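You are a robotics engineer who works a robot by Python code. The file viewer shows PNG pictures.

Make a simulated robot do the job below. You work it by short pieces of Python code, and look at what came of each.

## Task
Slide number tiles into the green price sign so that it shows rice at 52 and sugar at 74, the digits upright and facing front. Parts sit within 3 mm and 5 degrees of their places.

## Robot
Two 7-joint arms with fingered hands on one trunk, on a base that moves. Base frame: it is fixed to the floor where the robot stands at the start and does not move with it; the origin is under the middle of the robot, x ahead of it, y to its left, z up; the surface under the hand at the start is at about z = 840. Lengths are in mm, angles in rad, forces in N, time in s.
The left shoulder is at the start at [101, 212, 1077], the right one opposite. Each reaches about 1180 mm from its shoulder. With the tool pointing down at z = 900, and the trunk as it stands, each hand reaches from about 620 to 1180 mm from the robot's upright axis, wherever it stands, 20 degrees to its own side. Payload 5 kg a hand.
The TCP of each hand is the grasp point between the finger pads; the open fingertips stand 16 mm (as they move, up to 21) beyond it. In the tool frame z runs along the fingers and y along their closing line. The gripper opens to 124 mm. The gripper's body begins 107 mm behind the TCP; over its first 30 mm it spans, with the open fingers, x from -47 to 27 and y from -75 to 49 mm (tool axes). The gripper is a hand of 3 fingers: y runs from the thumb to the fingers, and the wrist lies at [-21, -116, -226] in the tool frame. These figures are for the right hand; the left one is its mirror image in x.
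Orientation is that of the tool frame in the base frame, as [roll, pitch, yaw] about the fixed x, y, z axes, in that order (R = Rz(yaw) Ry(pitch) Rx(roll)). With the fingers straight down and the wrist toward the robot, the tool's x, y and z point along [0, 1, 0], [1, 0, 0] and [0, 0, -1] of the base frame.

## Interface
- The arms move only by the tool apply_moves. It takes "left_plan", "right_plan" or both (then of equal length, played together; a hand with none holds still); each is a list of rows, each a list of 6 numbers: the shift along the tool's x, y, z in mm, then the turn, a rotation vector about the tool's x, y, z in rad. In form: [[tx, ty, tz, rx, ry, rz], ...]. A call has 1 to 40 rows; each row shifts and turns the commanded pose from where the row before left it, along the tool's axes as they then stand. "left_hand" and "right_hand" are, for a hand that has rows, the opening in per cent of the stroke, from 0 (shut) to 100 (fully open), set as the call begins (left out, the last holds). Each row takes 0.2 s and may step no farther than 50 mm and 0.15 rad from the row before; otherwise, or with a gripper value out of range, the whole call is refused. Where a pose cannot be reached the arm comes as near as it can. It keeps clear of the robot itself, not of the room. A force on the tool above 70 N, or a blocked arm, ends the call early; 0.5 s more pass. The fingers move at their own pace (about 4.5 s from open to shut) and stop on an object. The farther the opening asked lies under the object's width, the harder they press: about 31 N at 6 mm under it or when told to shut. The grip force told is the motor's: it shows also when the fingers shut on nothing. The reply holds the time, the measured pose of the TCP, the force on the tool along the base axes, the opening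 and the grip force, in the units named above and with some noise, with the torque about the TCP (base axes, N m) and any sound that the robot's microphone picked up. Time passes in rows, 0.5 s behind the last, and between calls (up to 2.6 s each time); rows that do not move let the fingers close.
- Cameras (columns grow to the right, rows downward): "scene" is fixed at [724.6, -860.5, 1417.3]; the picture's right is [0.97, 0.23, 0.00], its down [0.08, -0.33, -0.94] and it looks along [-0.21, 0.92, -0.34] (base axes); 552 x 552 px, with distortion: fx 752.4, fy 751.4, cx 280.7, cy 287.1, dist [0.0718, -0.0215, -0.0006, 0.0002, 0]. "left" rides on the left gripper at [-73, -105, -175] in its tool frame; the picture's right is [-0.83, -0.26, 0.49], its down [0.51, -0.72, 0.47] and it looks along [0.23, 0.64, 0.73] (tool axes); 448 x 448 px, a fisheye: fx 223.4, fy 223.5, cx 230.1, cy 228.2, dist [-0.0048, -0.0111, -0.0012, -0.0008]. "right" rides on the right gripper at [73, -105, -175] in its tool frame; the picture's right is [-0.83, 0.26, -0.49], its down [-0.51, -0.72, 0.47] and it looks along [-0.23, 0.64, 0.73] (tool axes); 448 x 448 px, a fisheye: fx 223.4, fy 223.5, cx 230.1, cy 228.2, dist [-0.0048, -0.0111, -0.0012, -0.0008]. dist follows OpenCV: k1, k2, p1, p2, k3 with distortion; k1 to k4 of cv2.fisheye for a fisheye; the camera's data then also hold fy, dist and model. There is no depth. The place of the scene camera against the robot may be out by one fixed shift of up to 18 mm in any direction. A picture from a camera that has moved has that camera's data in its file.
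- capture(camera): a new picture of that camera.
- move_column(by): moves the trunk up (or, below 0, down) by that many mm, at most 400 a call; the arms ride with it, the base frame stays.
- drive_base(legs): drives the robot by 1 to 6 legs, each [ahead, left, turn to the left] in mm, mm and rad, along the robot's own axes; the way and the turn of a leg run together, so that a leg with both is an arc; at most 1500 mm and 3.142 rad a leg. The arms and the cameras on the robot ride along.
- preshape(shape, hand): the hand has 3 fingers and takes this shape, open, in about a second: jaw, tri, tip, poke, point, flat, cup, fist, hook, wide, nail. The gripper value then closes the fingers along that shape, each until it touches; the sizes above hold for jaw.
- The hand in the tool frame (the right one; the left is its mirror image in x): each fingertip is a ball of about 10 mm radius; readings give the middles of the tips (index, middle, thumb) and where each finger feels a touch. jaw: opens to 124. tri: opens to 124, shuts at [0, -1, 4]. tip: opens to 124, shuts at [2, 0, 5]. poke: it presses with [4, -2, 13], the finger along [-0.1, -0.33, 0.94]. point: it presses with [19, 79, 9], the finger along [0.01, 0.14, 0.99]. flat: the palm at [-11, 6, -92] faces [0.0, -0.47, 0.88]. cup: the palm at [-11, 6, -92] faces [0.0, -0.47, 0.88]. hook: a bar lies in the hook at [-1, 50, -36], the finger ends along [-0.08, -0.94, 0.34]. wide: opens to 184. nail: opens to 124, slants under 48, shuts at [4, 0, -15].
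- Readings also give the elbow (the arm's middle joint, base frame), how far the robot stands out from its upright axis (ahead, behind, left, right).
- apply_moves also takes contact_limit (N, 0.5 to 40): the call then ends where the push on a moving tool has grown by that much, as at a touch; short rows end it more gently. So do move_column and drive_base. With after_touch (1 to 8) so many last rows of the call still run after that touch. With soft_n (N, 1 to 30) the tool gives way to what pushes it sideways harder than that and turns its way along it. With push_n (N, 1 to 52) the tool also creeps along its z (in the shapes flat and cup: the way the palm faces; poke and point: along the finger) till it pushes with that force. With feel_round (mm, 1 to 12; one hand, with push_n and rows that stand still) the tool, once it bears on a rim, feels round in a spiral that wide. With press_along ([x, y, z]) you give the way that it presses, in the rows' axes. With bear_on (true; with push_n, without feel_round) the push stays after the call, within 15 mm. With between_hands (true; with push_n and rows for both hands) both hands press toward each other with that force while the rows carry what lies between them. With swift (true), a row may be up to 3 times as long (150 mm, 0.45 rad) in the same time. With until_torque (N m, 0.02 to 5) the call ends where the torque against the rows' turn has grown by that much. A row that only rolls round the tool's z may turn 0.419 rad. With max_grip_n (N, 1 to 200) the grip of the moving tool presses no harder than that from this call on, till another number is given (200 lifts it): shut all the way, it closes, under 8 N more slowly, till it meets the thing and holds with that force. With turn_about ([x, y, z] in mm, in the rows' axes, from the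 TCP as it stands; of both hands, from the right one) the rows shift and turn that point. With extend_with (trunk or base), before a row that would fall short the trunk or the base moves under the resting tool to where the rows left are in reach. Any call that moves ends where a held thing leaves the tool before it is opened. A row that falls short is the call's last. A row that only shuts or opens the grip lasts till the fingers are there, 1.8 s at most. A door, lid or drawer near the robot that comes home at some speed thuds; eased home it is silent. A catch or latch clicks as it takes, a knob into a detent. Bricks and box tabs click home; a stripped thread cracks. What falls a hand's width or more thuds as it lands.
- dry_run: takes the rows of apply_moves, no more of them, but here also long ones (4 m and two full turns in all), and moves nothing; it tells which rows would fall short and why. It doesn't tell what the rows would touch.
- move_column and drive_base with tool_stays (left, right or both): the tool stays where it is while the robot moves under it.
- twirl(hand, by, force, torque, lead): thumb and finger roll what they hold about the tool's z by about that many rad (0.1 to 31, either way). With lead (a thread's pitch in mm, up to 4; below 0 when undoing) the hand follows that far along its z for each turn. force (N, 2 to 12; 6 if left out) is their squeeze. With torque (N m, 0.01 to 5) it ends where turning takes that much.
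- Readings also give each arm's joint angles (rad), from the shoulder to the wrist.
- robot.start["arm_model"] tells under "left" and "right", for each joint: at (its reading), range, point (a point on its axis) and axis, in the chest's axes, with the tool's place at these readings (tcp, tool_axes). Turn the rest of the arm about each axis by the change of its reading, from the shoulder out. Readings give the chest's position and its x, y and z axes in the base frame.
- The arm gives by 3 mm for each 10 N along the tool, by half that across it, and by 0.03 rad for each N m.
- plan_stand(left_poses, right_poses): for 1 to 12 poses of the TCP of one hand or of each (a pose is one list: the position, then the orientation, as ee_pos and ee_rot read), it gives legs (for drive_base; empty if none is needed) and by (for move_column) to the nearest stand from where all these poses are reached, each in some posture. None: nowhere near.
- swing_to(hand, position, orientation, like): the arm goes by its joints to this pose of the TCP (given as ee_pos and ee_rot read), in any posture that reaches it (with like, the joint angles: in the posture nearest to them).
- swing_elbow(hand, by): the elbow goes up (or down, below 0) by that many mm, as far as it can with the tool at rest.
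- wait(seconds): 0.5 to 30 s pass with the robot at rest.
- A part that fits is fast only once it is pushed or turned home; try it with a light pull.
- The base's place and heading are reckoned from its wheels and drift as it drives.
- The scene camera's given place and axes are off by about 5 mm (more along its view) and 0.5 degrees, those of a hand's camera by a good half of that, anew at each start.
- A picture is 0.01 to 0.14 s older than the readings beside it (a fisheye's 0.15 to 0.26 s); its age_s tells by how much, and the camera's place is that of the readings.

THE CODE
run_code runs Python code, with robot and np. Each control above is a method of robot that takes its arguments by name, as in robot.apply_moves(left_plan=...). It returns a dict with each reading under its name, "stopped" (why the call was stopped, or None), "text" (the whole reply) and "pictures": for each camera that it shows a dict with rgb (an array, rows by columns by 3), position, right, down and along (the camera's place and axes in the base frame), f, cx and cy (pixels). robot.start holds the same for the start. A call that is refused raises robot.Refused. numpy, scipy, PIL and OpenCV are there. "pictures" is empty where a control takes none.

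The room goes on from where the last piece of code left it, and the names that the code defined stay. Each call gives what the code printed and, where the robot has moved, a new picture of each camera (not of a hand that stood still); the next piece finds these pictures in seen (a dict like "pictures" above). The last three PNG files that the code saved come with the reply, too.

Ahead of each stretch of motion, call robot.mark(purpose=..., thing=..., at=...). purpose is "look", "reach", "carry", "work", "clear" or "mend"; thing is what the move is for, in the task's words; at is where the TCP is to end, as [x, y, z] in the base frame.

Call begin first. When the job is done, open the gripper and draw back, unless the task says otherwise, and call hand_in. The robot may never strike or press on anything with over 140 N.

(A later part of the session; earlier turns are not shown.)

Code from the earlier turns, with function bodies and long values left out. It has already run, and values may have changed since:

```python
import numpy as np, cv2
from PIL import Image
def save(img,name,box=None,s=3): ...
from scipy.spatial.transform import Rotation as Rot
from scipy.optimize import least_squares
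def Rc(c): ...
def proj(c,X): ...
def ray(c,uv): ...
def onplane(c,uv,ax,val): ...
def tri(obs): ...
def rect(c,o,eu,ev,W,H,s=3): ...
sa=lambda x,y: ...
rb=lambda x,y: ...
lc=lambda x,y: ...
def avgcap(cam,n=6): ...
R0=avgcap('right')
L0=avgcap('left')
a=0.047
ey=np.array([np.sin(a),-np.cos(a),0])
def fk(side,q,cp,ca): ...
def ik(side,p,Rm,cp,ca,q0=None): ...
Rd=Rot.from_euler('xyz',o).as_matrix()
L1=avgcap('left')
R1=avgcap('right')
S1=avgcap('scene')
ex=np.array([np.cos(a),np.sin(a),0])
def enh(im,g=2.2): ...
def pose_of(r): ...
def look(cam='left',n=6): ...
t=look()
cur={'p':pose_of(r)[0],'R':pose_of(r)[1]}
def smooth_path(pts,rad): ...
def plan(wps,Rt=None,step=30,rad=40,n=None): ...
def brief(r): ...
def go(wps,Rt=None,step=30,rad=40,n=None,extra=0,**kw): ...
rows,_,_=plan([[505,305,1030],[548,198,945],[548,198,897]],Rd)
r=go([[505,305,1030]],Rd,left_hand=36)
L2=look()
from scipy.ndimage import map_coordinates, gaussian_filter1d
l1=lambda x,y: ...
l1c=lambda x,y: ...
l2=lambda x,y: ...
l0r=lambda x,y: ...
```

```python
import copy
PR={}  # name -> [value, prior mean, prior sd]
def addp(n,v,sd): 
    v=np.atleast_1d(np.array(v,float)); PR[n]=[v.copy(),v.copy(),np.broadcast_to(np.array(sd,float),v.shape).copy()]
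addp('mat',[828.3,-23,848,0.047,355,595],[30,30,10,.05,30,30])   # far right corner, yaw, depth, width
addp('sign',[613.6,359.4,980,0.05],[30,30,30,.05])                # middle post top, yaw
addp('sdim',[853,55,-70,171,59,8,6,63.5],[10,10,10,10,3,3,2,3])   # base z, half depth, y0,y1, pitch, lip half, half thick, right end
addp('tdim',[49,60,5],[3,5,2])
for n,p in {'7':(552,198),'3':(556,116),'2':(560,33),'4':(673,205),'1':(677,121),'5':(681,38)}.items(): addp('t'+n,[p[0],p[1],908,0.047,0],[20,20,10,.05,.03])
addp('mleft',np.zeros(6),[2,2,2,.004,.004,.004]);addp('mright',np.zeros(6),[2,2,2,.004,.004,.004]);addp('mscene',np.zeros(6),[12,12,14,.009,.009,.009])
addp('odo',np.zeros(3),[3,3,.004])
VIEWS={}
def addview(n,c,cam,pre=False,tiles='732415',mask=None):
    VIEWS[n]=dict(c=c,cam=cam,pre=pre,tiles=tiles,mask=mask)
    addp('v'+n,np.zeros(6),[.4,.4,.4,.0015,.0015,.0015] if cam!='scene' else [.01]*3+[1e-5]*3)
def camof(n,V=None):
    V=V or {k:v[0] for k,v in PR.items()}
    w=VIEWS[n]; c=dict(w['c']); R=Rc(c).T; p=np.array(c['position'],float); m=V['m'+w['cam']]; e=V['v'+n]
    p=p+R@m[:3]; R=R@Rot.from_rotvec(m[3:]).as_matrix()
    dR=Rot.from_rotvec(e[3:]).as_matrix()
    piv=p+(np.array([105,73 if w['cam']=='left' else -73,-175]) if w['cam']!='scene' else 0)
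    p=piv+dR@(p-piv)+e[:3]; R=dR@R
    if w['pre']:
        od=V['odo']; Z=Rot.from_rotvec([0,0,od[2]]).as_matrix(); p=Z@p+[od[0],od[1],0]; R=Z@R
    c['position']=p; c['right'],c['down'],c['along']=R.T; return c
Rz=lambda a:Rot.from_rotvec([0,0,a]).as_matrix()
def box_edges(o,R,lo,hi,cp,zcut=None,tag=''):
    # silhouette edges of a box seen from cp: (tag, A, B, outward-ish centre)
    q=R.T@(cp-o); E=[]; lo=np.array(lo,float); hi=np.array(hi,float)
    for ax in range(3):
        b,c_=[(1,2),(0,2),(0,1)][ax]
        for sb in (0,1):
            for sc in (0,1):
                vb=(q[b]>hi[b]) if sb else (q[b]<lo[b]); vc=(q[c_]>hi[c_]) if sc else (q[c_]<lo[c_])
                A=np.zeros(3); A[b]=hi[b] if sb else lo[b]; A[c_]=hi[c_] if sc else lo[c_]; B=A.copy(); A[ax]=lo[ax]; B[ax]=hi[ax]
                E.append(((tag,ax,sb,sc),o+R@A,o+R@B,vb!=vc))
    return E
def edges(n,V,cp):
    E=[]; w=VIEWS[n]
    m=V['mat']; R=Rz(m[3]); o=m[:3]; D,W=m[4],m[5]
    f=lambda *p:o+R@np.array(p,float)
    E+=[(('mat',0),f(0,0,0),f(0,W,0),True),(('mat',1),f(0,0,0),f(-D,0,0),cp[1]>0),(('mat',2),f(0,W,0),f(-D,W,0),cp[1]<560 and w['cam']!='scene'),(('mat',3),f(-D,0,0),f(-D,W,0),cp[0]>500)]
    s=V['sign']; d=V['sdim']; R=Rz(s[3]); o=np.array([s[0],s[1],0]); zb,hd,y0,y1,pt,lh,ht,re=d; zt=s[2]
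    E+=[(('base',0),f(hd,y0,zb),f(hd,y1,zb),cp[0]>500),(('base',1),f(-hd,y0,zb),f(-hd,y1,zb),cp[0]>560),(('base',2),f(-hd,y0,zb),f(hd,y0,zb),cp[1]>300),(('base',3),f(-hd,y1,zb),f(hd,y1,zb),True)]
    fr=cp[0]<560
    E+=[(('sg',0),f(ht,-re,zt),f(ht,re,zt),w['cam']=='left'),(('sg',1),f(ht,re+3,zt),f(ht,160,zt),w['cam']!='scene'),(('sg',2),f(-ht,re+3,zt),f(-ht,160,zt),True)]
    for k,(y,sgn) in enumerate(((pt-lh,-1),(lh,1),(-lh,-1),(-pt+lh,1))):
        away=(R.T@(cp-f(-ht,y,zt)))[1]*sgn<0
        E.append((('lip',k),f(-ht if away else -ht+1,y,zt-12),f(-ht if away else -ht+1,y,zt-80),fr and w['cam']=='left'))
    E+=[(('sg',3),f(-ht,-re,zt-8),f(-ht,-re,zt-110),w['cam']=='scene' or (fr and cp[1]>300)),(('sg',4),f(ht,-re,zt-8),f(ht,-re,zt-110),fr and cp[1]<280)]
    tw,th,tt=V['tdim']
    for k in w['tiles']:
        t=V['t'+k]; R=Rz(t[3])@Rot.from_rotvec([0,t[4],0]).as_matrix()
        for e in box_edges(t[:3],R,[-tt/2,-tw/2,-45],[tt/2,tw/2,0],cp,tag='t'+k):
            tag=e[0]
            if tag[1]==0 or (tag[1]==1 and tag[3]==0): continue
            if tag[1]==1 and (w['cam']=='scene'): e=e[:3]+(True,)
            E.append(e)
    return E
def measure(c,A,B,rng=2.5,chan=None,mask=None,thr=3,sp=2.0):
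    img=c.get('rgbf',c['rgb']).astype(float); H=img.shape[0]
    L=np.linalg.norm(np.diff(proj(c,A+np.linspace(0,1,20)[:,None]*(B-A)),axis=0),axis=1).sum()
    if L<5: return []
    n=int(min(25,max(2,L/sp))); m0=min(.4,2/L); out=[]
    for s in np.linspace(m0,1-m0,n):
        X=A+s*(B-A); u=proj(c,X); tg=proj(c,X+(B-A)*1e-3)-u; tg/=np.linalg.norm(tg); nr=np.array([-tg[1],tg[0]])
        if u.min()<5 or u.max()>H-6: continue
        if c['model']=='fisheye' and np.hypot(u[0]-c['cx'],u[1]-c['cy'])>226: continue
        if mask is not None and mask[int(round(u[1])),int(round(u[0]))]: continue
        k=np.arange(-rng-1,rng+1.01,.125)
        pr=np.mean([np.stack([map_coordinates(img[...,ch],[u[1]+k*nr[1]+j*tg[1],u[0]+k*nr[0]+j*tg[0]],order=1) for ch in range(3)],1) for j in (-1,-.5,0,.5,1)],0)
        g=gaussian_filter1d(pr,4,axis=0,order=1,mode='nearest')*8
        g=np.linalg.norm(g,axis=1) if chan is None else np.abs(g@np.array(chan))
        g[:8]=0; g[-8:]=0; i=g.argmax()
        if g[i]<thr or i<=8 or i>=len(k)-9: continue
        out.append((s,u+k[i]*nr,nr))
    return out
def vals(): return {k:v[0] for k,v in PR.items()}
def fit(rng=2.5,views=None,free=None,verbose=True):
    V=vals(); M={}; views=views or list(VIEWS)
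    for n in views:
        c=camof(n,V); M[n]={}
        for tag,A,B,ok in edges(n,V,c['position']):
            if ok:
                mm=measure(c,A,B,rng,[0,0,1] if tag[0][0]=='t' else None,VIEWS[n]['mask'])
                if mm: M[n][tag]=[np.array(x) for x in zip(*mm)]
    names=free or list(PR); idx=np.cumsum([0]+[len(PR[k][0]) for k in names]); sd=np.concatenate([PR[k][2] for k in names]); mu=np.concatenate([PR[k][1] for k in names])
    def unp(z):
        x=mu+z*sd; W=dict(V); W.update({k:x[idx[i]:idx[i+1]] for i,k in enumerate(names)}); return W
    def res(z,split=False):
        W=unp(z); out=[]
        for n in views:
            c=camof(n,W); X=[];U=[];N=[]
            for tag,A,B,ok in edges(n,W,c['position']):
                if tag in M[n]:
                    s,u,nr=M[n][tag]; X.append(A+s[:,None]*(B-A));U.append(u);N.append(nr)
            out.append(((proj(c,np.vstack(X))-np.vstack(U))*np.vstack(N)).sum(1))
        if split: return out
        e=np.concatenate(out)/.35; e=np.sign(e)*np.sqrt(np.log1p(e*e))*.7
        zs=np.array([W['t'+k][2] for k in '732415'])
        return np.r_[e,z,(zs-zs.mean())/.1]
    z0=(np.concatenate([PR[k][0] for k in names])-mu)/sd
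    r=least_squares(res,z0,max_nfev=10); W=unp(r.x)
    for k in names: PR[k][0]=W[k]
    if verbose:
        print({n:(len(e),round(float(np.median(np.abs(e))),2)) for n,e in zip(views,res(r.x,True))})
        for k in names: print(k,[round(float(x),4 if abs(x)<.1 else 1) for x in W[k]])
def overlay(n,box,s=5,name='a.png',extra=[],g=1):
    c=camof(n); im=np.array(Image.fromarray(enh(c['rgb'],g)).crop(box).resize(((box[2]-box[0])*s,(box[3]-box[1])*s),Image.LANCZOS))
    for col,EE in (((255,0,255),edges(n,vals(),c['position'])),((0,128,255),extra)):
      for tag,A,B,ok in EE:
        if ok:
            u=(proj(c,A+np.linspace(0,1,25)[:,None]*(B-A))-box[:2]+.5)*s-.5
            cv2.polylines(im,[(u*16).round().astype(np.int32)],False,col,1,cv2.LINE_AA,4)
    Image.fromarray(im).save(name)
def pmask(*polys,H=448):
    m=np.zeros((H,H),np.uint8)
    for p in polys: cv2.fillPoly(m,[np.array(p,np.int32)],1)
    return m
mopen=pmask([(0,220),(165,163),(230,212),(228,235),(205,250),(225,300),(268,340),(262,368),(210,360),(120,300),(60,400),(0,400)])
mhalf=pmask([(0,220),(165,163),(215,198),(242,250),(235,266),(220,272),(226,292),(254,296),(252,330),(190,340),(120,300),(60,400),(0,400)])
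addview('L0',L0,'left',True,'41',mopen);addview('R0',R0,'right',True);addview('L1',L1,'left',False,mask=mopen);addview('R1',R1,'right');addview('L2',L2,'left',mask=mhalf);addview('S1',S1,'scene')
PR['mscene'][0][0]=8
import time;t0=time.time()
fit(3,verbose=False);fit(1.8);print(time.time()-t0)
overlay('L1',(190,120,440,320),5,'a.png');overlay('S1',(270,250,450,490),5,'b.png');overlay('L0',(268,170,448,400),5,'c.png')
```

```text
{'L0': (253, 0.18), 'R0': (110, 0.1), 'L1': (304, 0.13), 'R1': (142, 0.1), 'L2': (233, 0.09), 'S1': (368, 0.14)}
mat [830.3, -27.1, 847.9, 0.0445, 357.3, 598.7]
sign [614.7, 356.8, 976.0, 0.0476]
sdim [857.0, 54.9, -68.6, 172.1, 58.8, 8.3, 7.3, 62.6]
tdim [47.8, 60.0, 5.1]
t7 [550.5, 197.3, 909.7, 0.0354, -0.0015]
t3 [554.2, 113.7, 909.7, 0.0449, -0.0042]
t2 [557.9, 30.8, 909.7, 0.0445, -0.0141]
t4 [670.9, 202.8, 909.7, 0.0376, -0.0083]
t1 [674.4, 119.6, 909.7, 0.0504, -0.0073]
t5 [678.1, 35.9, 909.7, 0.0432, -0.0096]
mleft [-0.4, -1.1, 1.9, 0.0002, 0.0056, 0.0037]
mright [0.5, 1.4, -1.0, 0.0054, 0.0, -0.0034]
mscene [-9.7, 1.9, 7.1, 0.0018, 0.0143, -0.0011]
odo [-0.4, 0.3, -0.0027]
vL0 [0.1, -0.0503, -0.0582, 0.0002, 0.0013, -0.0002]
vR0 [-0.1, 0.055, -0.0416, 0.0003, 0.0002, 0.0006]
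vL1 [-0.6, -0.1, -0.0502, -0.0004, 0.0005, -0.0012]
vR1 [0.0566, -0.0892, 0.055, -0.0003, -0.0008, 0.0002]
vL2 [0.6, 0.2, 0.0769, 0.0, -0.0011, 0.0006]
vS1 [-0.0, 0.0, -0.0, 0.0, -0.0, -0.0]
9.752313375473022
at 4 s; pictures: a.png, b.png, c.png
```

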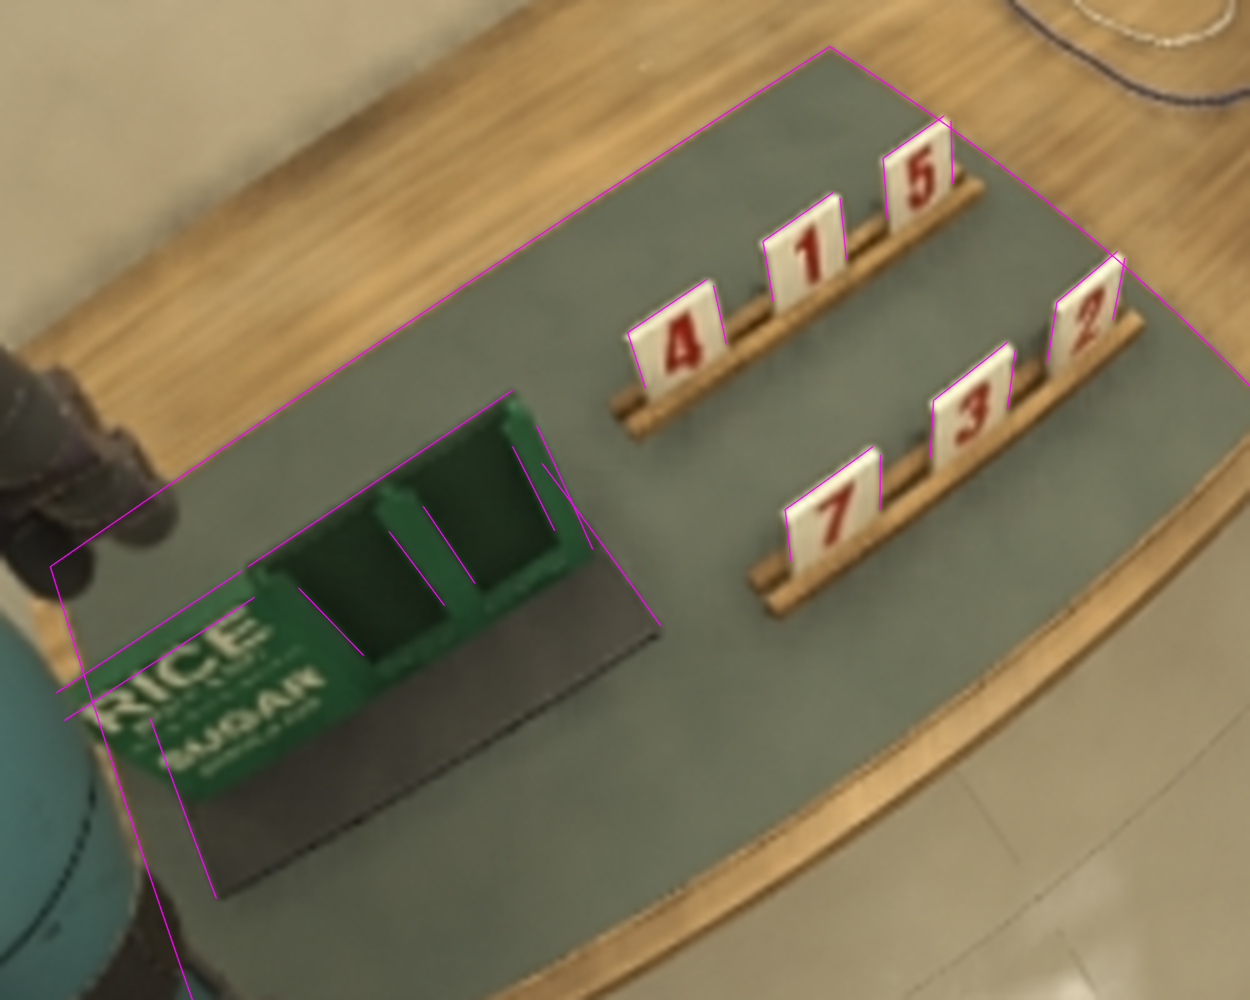

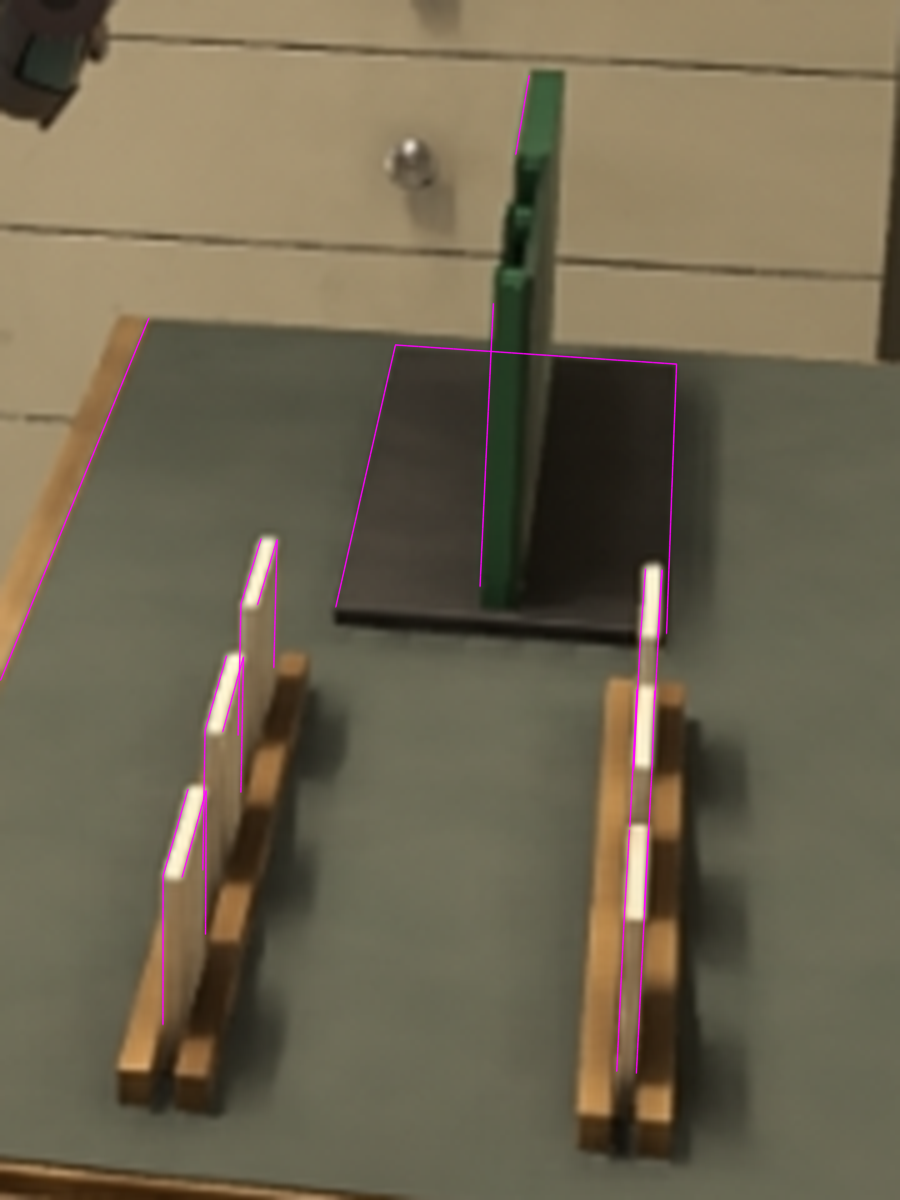

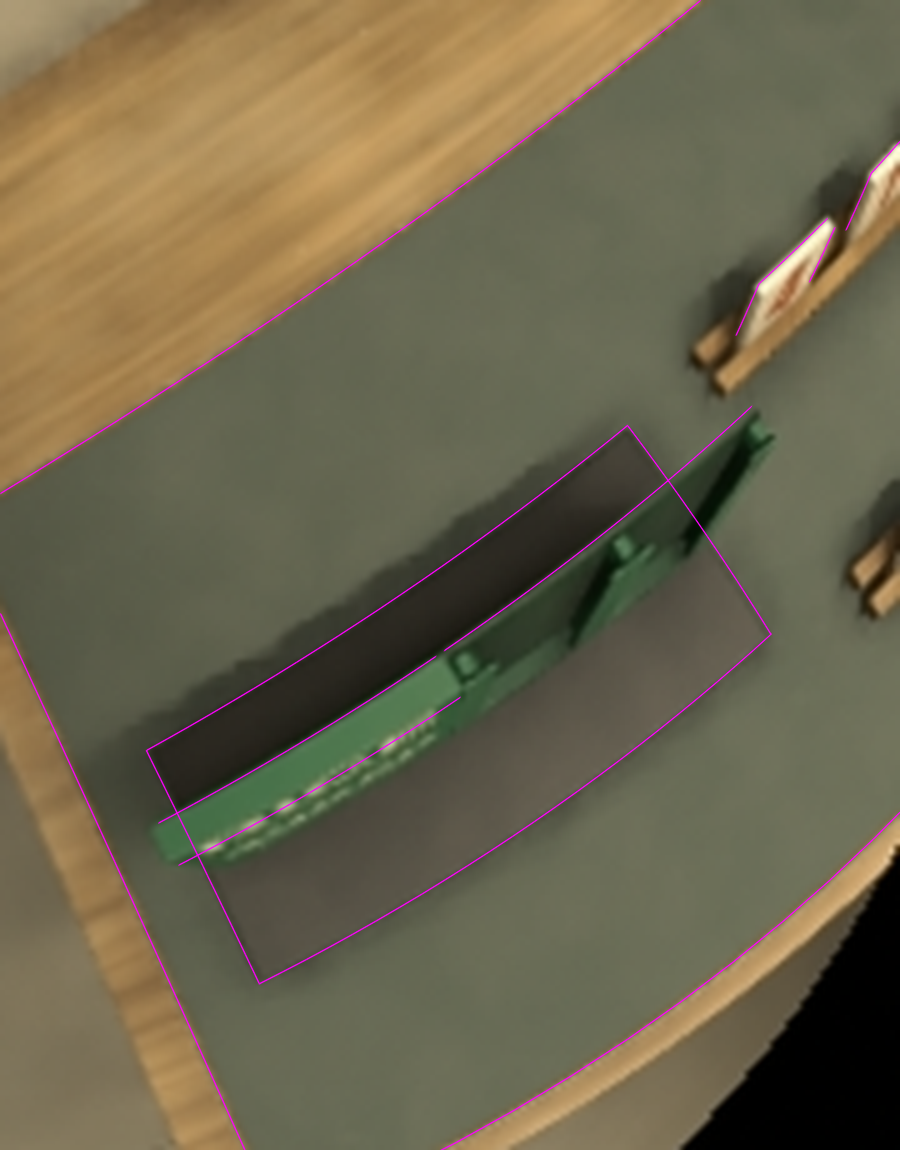

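```python
_e0=edges
def edges(n,V,cp):
    return [(t,A,B,ok and not (t==('sg',2) and VIEWS[n]['cam']!='scene')) for t,A,B,ok in _e0(n,V,cp)]
Rd=Rot.from_euler('xyz',[np.pi,0,np.pi/2+0.045]).as_matrix()
r=go([[545,205,975],[550.5,197.3,935]],Rd,left_hand=26)
L3=look();S3=look('scene')
addview('L3',L3,'left',tiles='32415',mask=mhalf)
fit(2.5,verbose=False);fit(1.6)
VIEWS['L3']['tiles']='732415'
overlay('L3',(130,150,380,350),5,'a.png')
VIEWS['L3']['tiles']='32415'
def scn(Sx):
    c=camof('S1'); c['rgb']=Sx['rgb']; c['rgbf']=Sx['rgbf']; return c
def tips_overlay(c,r,box,s,name):
    p,R=pose_of(r); im=np.array(Image.fromarray(enh(c['rgb'],1.4)).crop(box).resize(((box[2]-box[0])*s,(box[3]-box[1])*s),Image.LANCZOS))
    for t in r['left_fingertips']:
        X=p+R@np.array(t); u=(proj(c,X)-box[:2]+.5)*s-.5; rad=10*c['f']/np.linalg.norm(X-c['position'])*s
        cv2.circle(im,tuple(int(x*16) for x in u),int(rad*16),(255,255,0),1,cv2.LINE_AA,4)
    Image.fromarray(im).save(name)
tips_overlay(scn(S3),r,(280,290,370,400),10,'b.png');tips_overlay(camof('L3'),r,(180,230,280,330),10,'c.png')
```

```text
{'stopped': None, 'clock': 6.6, 'left_ee_pos': [550.9, 195.3, 935.1], 'left_ee_rot': [-3.137, -0.002, 1.615], 'left_force': [0.5, -0.1, 1.0], 'left_ft_torque': [-0.01, 0.03, 0.01], 'left_gripper_width': 31.9, 'left_gripper_force': 0.1, 'left_fingertips': [[-7.8, 25.6, 4.6], [14.9, 26.2, 5.1], [0.1, -26.5, 3.0]], 'left_joint angles': [1.607, 0.937, -0.588, 1.955, 0.93, -1.655, 0.689], 'left_elbow': [141.2, 459.2, 936.8], 'chest position': [-136.5, -125.7, 1091.4]}
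  > left joints allow a turn about the tool's z of: [3.491, -2.269]
{'L0': (223, 0.15), 'R0': (112, 0.08), 'L1': (292, 0.12), 'R1': (143, 0.13), 'L2': (234, 0.1), 'S1': (374, 0.15), 'L3': (232, 0.13)}
mat [829.6, -27.1, 848.8, 0.0444, 356.7, 598.2]
sign [614.3, 356.7, 978.2, 0.0431]
sdim [855.9, 55.0, -69.0, 172.4, 58.8, 8.3, 6.1, 63.1]
tdim [49.1, 60.0, 4.9]
t7 [550.6, 197.7, 909.7, 0.0351, 0.0011]
t3 [554.3, 114.2, 909.8, 0.0422, 0.0015]
t2 [558.0, 30.4, 909.7, 0.0482, -0.0128]
t4 [670.9, 202.9, 909.7, 0.0364, 0.0013]
t1 [674.5, 119.5, 909.7, 0.0505, -0.0026]
t5 [678.1, 36.2, 909.7, 0.0448, -0.0055]
mleft [-0.2, -0.8, 1.7, 0.0018, 0.0051, 0.004]
mright [0.6, 1.1, -0.8, 0.0049, -0.0003, -0.0031]
mscene [-7.3, 1.7, 6.7, 0.0019, 0.013, 0.0048]
odo [-0.7, -0.7, -0.0013]
vL0 [0.0147, -0.0683, -0.0416, 0.0001, 0.0005, -0.0002]
vR0 [-0.027, 0.0564, -0.0509, 0.0002, 0.0002, 0.0003]
vL1 [-0.6, -0.0641, -0.0772, -0.0004, 0.0011, -0.0012]
vR1 [-0.0195, -0.0931, 0.0646, -0.0002, -0.0007, 0.0005]
vL2 [0.6, 0.1, 0.0768, -0.0001, -0.0004, 0.0007]
vS1 [-0.0, 0.0, -0.0, 0.0, 0.0, -0.0]
vL3 [0.0089, 0.0393, 0.0096, 0.0003, -0.0007, -0.0001]
at 7 s; pictures: scene, left, a.png, b.png, c.png
```

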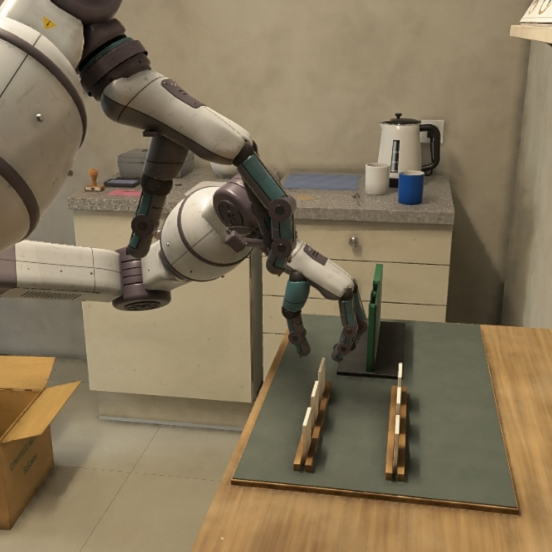

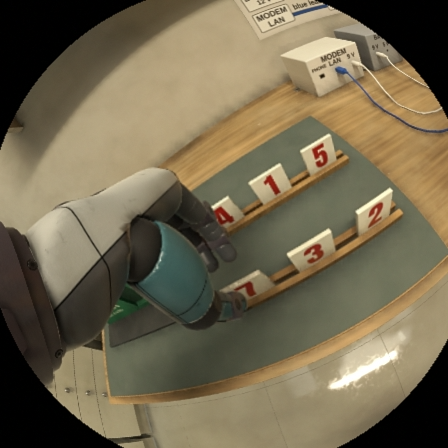

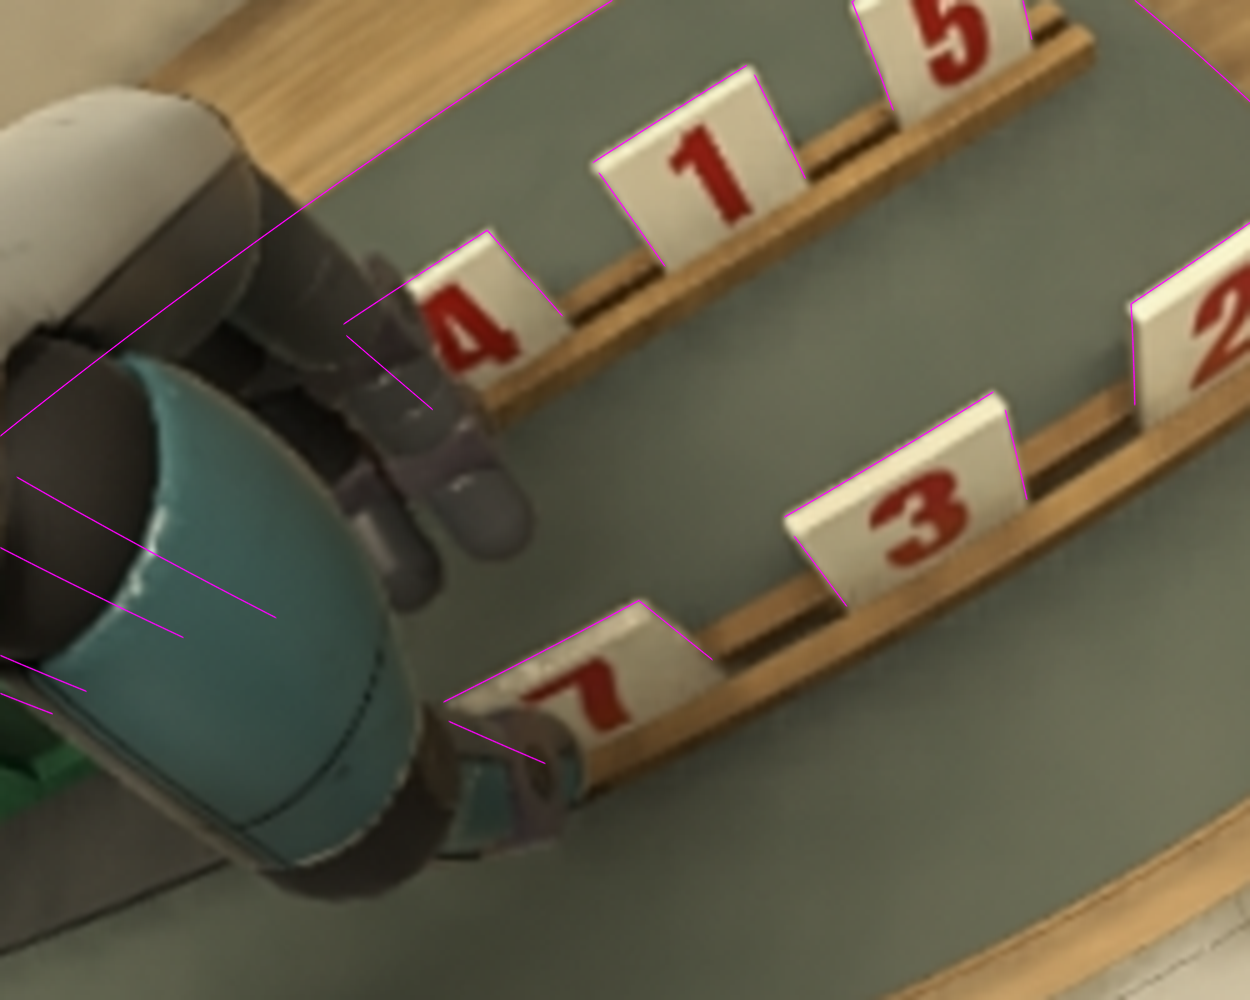

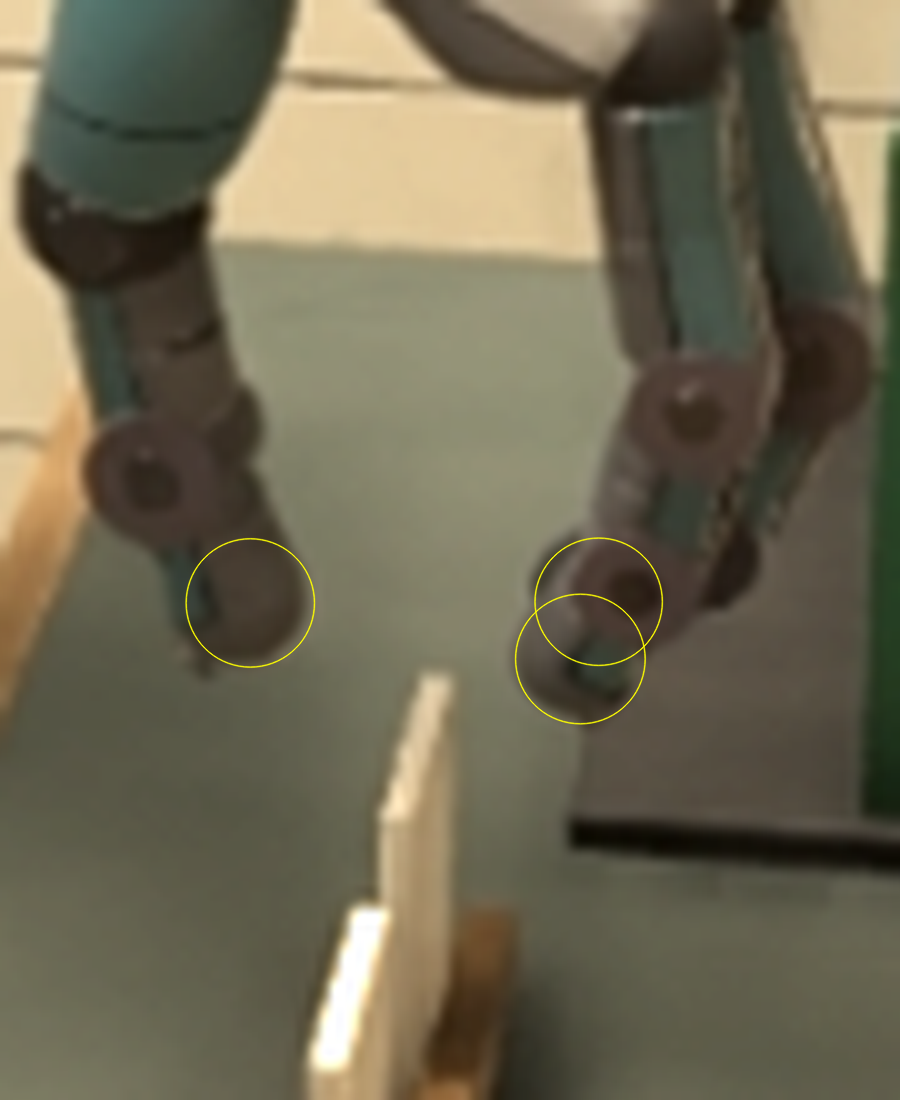

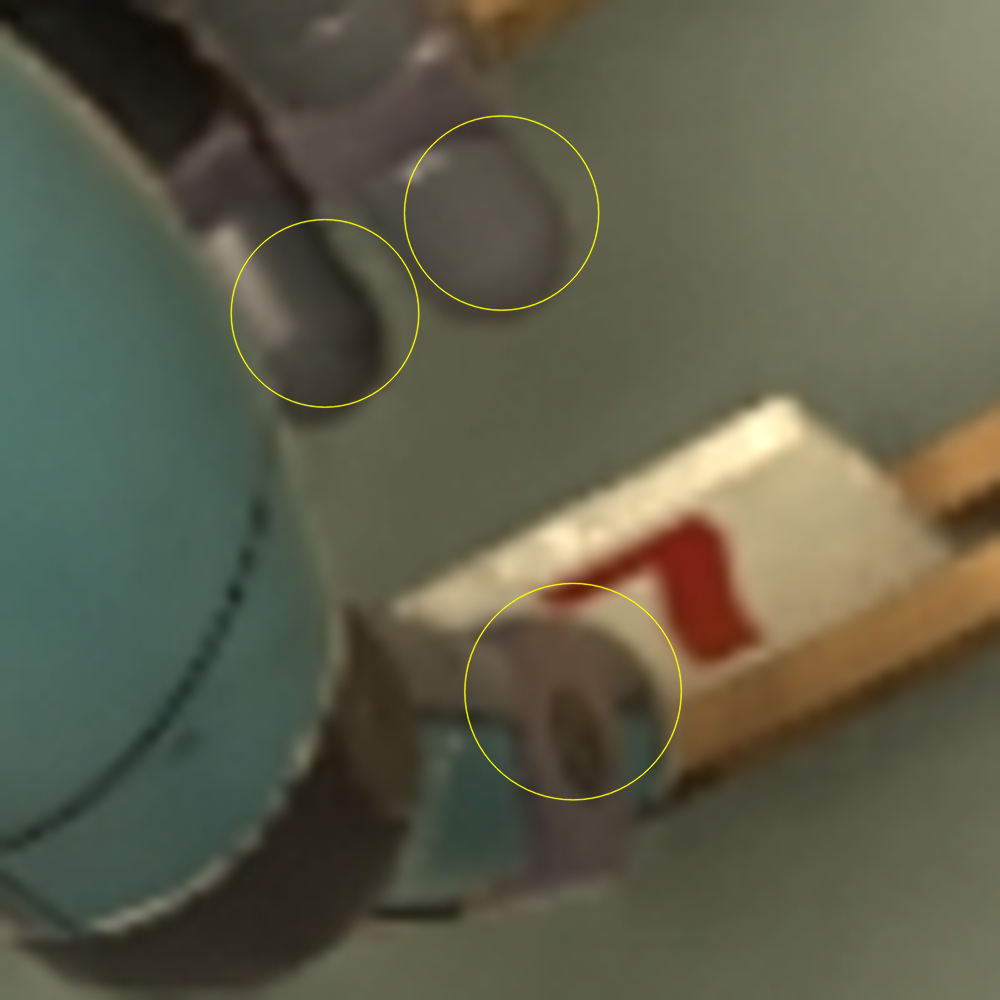

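```python
cur['p'],cur['R']=np.array([550.6,195.5,935.0]),pose_of(r)[1]
robot.mark(purpose="reach",thing="number tile 7",at=[551,197,903])
r=go([[551.3,197.0,903]],Rd,step=16)
r=robot.apply_moves(left_plan=[[0]*6],left_hand=0,max_grip_n=15); brief(r)
L4=look();S4=look('scene')
addview('L4',L4,'left',tiles='3215',mask=mhalf)
tips_overlay(scn(S4),r,(280,310,370,420),10,'b.png');tips_overlay(camof('L4'),r,(180,230,280,330),10,'c.png')
```

```text
{'stopped': None, 'clock': 7.7, 'left_ee_pos': [550.5, 198.0, 902.7], 'left_ee_rot': [3.134, 0.007, 1.616], 'left_force': [1.1, -0.4, -0.7], 'left_ft_torque': [0.01, 0.04, 0.01], 'left_gripper_width': 31.9, 'left_gripper_force': 0.1, 'left_fingertips': [[-7.8, 25.6, 4.6], [14.9, 26.2, 5.1], [0.1, -26.5, 3.0]], 'left_joint angles': [1.539, 0.953, -0.585, 1.97, 0.899, -1.59, 0.7], 'left_elbow': [129.7, 461.9, 920.8], 'chest position': [-136.6, -125.6, 1091.4]}
  > left joints allow a turn about the tool's z of: [3.665, -2.269]
{'stopped': None, 'clock': 9.6, 'left_ee_pos': [550.9, 197.9, 903.1], 'left_ee_rot': [3.133, 0.007, 1.616], 'left_force': [1.0, -0.6, 0.9], 'left_ft_torque': [-0.02, -0.05, 0.07], 'left_gripper_width': 0.1, 'left_gripper_force': 14.9, 'left_fingertips': [[-7.5, 6.8, 6.8], [14.9, 7.9, 4.3], [0.1, -12.4, 3.0]], 'left_joint angles': [1.539, 0.953, -0.585, 1.97, 0.899, -1.59, 0.702], 'left_elbow': [129.7, 461.9, 920.8], 'chest position': [-136.5, -125.7, 1091.4]}
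  > left_mean force: [0.23, 0.09, 0.15]
  > left_touch: [[-7.2, 0.0, 6.8], [16.0, 0.7, 3.4], [-0.6, -5.5, 3.8]]
  > right_mean force: [0.15, -0.1, 0.07]
  > left joints allow a turn about the tool's z of: [3.665, -2.269]
at 10 s; pictures: scene, left, b.png, c.png
```

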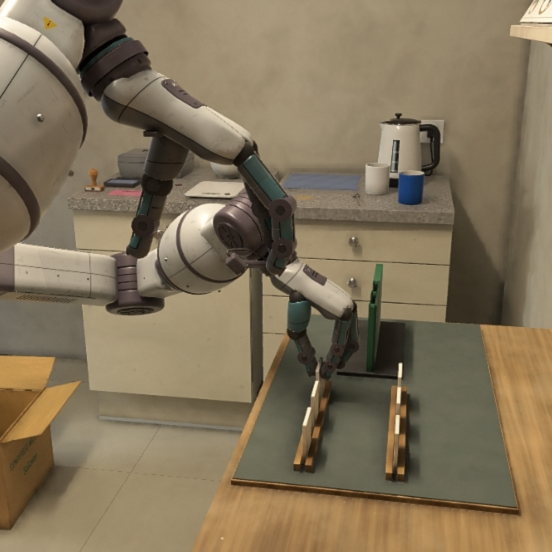

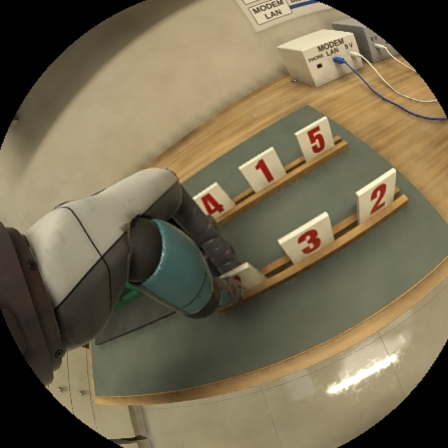

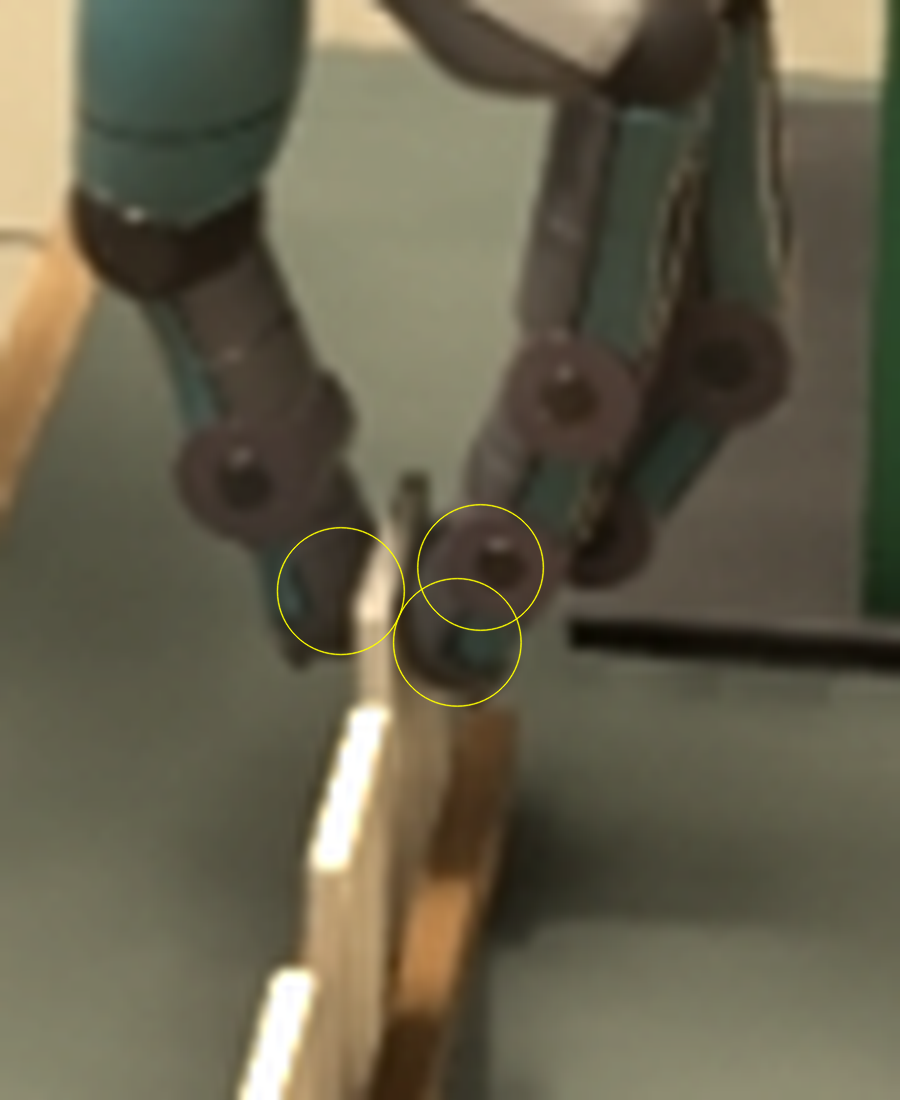

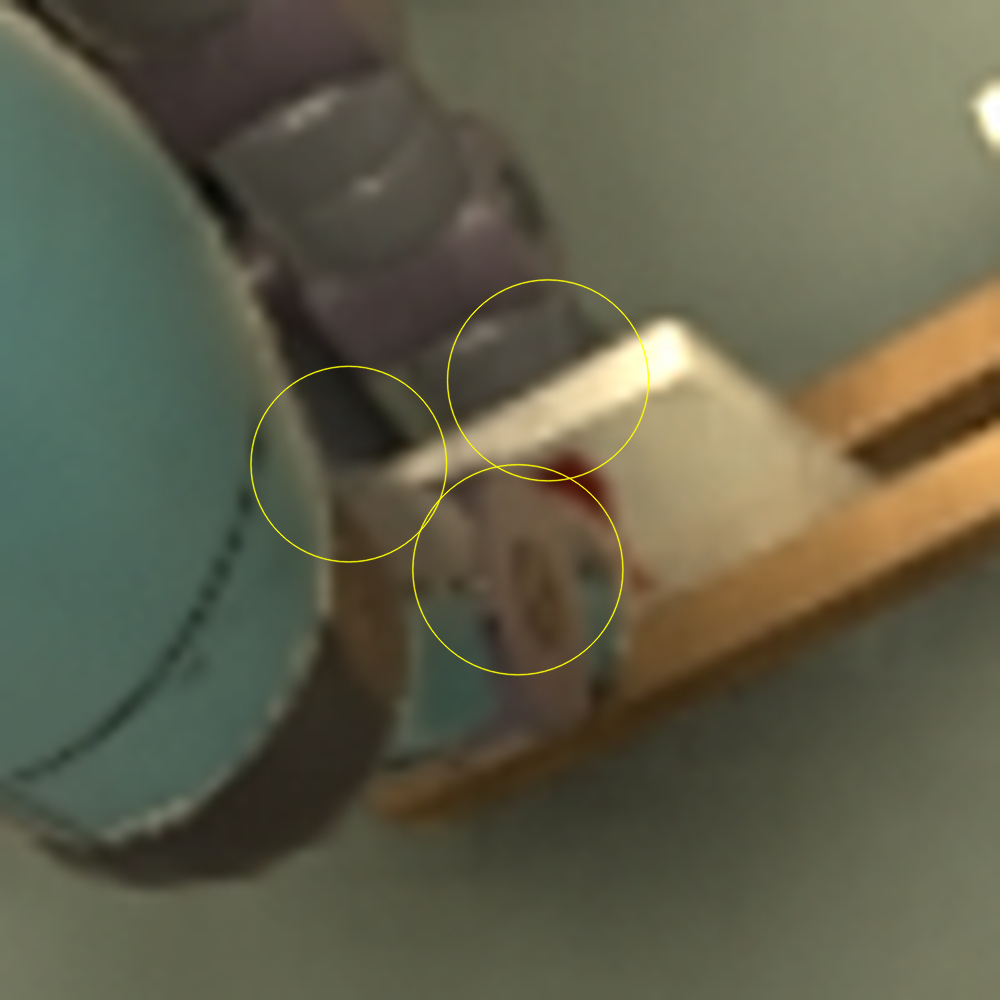

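```python
robot.mark(purpose="carry",thing="number tile 7",at=[615,386,1048])
r=go([[551.3,197.0,1010],[590,330,1068],[615.5,385.5,1068],[615.5,385.5,1048]],Rd,step=30,rad=[55,60,20])
L5=look();S5=look('scene');R5=look('right')
tips_overlay(scn(S5),r,(335,200,415,320),9,'b.png');overlay('L5',(190,230,310,340),10,'c.png',g=1.4)
```

```text
{'stopped': None, 'clock': 13.0, 'left_ee_pos': [615.9, 385.8, 1048.0], 'left_ee_rot': [3.134, 0.005, 1.616], 'left_force': [0.5, -0.2, -0.1], 'left_ft_torque': [0.01, 0.02, -0.01], 'left_gripper_width': 0.2, 'left_gripper_force': 14.9, 'left_fingertips': [[-9.0, 6.0, 5.7], [16.4, 8.9, 4.0], [0.1, -12.4, 3.0]], 'left_joint angles': [1.819, 0.983, -0.513, 1.51, 1.04, -1.634, 0.265], 'left_elbow': [151.8, 471.7, 1001.8], 'chest position': [-136.7, -126.3, 1090.0]}
  > left_touch: [[-8.0, -1.1, 4.1], [16.2, 1.4, 3.7], [-0.8, -4.5, 3.6]]
  > left joints allow a turn about the tool's z of: [1.571, -2.443]
Traceback (most recent call last):
  File "code14", line 5, in <module>
    tips_overlay(scn(S5),r,(335,200,415,320),9,'b.png');overlay('L5',(190,230,310,340),10,'c.png',g=1.4)
                                                        ~~~~~~~^^^^^^^^^^^^^^^^^^^^^^^^^^^^^^^^^^^^^^^^^
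  File "code11", line 110, in overlay
    c=camof(n); im=np.array(Image.fromarray(enh(c['rgb'],g)).crop(box).resize(((box[2]-box[0])*s,(box[3]-box[1])*s),Image.LANCZOS))
  File "code11", line 19, in camof
    w=VIEWS[n]; c=dict(w['c']); R=Rc(c).T; p=np.array(c['position'],float); m=V['m'+w['cam']]; e=V['v'+n]
      ~~~~~^^^
KeyError: 'L5'
at 13 s; pictures: scene, left, b.png
```

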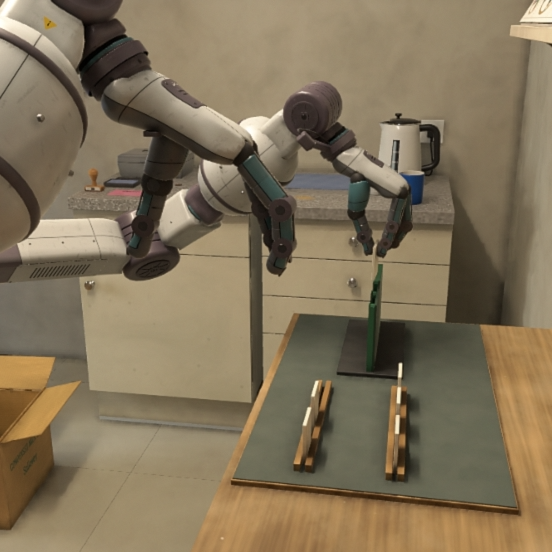

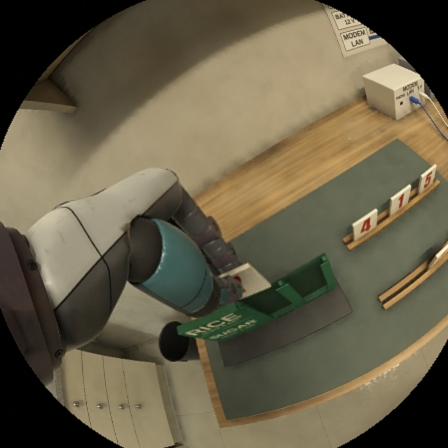

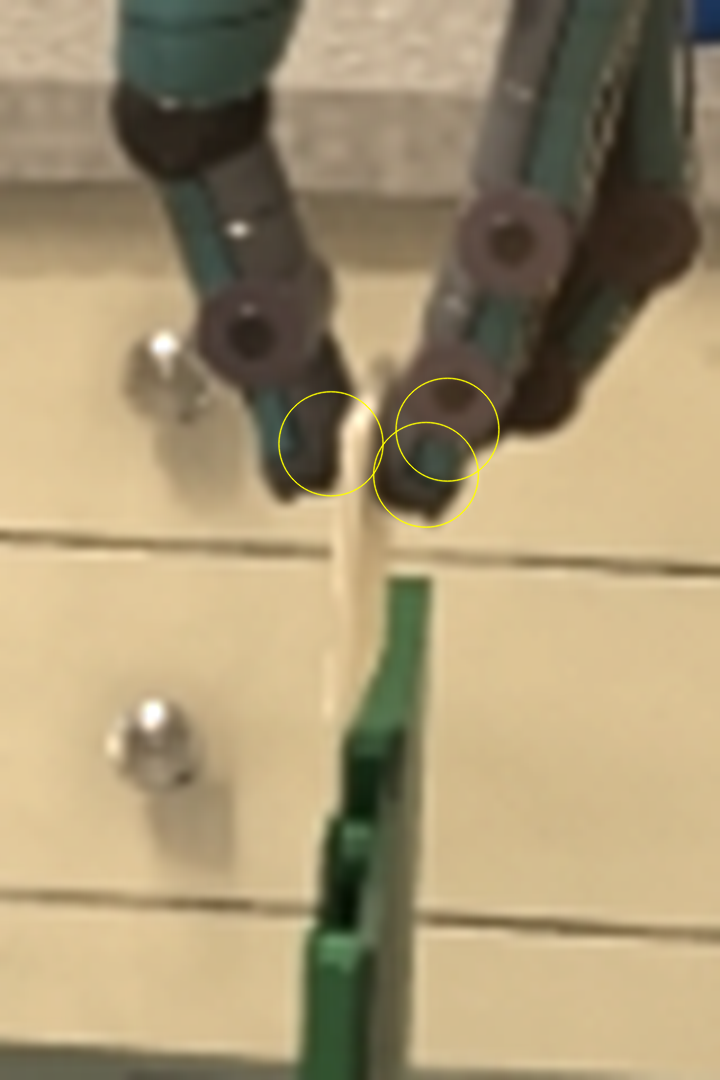

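```python
mshut=pmask([(0,220),(165,163),(215,205),(240,258),(238,263),(218,274),(238,273),(246,284),(245,299),(225,309),(195,321),(160,322),(120,300),(60,400),(0,400)])
VIEWS['L4']['mask']=mshut
addview('L5',L5,'left',tiles='3415',mask=mshut|pmask([(215,275),(247,258),(278,287),(240,304)]))
fit(2.2,verbose=False);fit(1.5)
def held_edges(x,cp,all_=False):
    tw,_,tt=PR['tdim'][0]
    R=Rz(x[5])@Rot.from_rotvec([x[3],x[4],0]).as_matrix()
    return [(t,A,B,ok or all_) for t,A,B,ok in box_edges(np.array(x[:3]),R,[-tt/2,-tw/2,-TH],[tt/2,tw/2,0],cp,tag='h')]
TH=61
x0=[612.8,385.5,1054.7,0,0.03,0.0]
overlay('L5',(200,240,340,340),9,'c.png',extra=held_edges(x0,L5['position']),g=1.6)
save(enh(L5['rgb'],1.7),'a.png',(200,240,340,340),9)
def diffim(Sx,B,box=(400,225,440,290)):
    g=(Sx['rgbf'][box[1]+40:box[3],box[0]:box[2]].mean((0,1))/B['rgbf'][box[1]+40:box[3],box[0]:box[2]].mean((0,1)))
    return Sx['rgbf']/g-B['rgbf']
save(np.clip(128+4*diffim(S5,S4),0,255),'b.png',(355,230,400,310),14)
```

```text
{'L0': (222, 0.14), 'R0': (113, 0.11), 'L1': (292, 0.13), 'R1': (144, 0.13), 'L2': (234, 0.12), 'S1': (383, 0.14), 'L3': (232, 0.14), 'L4': (219, 0.13), 'L5': (245, 0.13)}
mat [827.2, -28.0, 850.6, 0.0428, 354.9, 595.5]
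sign [613.4, 354.6, 979.6, 0.0413]
sdim [857.2, 54.8, -69.1, 171.4, 58.7, 8.1, 6.1, 62.8]
tdim [49.0, 60.0, 4.8]
t7 [550.0, 196.6, 911.5, 0.0336, 0.0058]
t3 [553.6, 113.6, 911.5, 0.0371, 0.0093]
t2 [557.1, 30.1, 911.5, 0.0479, -0.0065]
t4 [669.6, 201.3, 911.5, 0.0362, -0.0008]
t1 [673.0, 118.5, 911.5, 0.0485, 0.0021]
t5 [676.5, 35.4, 911.5, 0.048, -0.0051]
mleft [-0.2, -1.6, 2.0, 0.0023, 0.0072, 0.0049]
mright [-0.2, 1.3, -0.4, 0.0042, -0.0002, -0.0019]
mscene [-10.0, 1.3, 10.6, 0.0016, 0.0146, 0.0043]
odo [-1.8, -2.2, -0.0016]
vL0 [0.0058, -0.2, -0.3, 0.0002, 0.0001, -0.0001]
vR0 [-0.0382, 0.1, -0.0726, 0.0005, 0.0001, 0.0002]
vL1 [-0.5, -0.5, -0.4, -0.001, 0.0012, -0.0014]
vR1 [-0.0116, -0.1, 0.0553, -0.0005, -0.0006, 0.0003]
vL2 [0.4, -0.2, 0.099, -0.0005, -0.0002, -0.0001]
vS1 [-0.0, 0.0, -0.0, 0.0, -0.0, -0.0]
vL3 [-0.6, 0.0055, 0.4, 0.0003, -0.0008, -0.0012]
vL4 [0.2, 0.0269, -0.5, 0.0009, 0.0008, 0.0]
vL5 [0.5, 0.9, 0.6, -0.0002, -0.0005, 0.0017]
at 13 s; pictures: c.png, a.png, b.png
```

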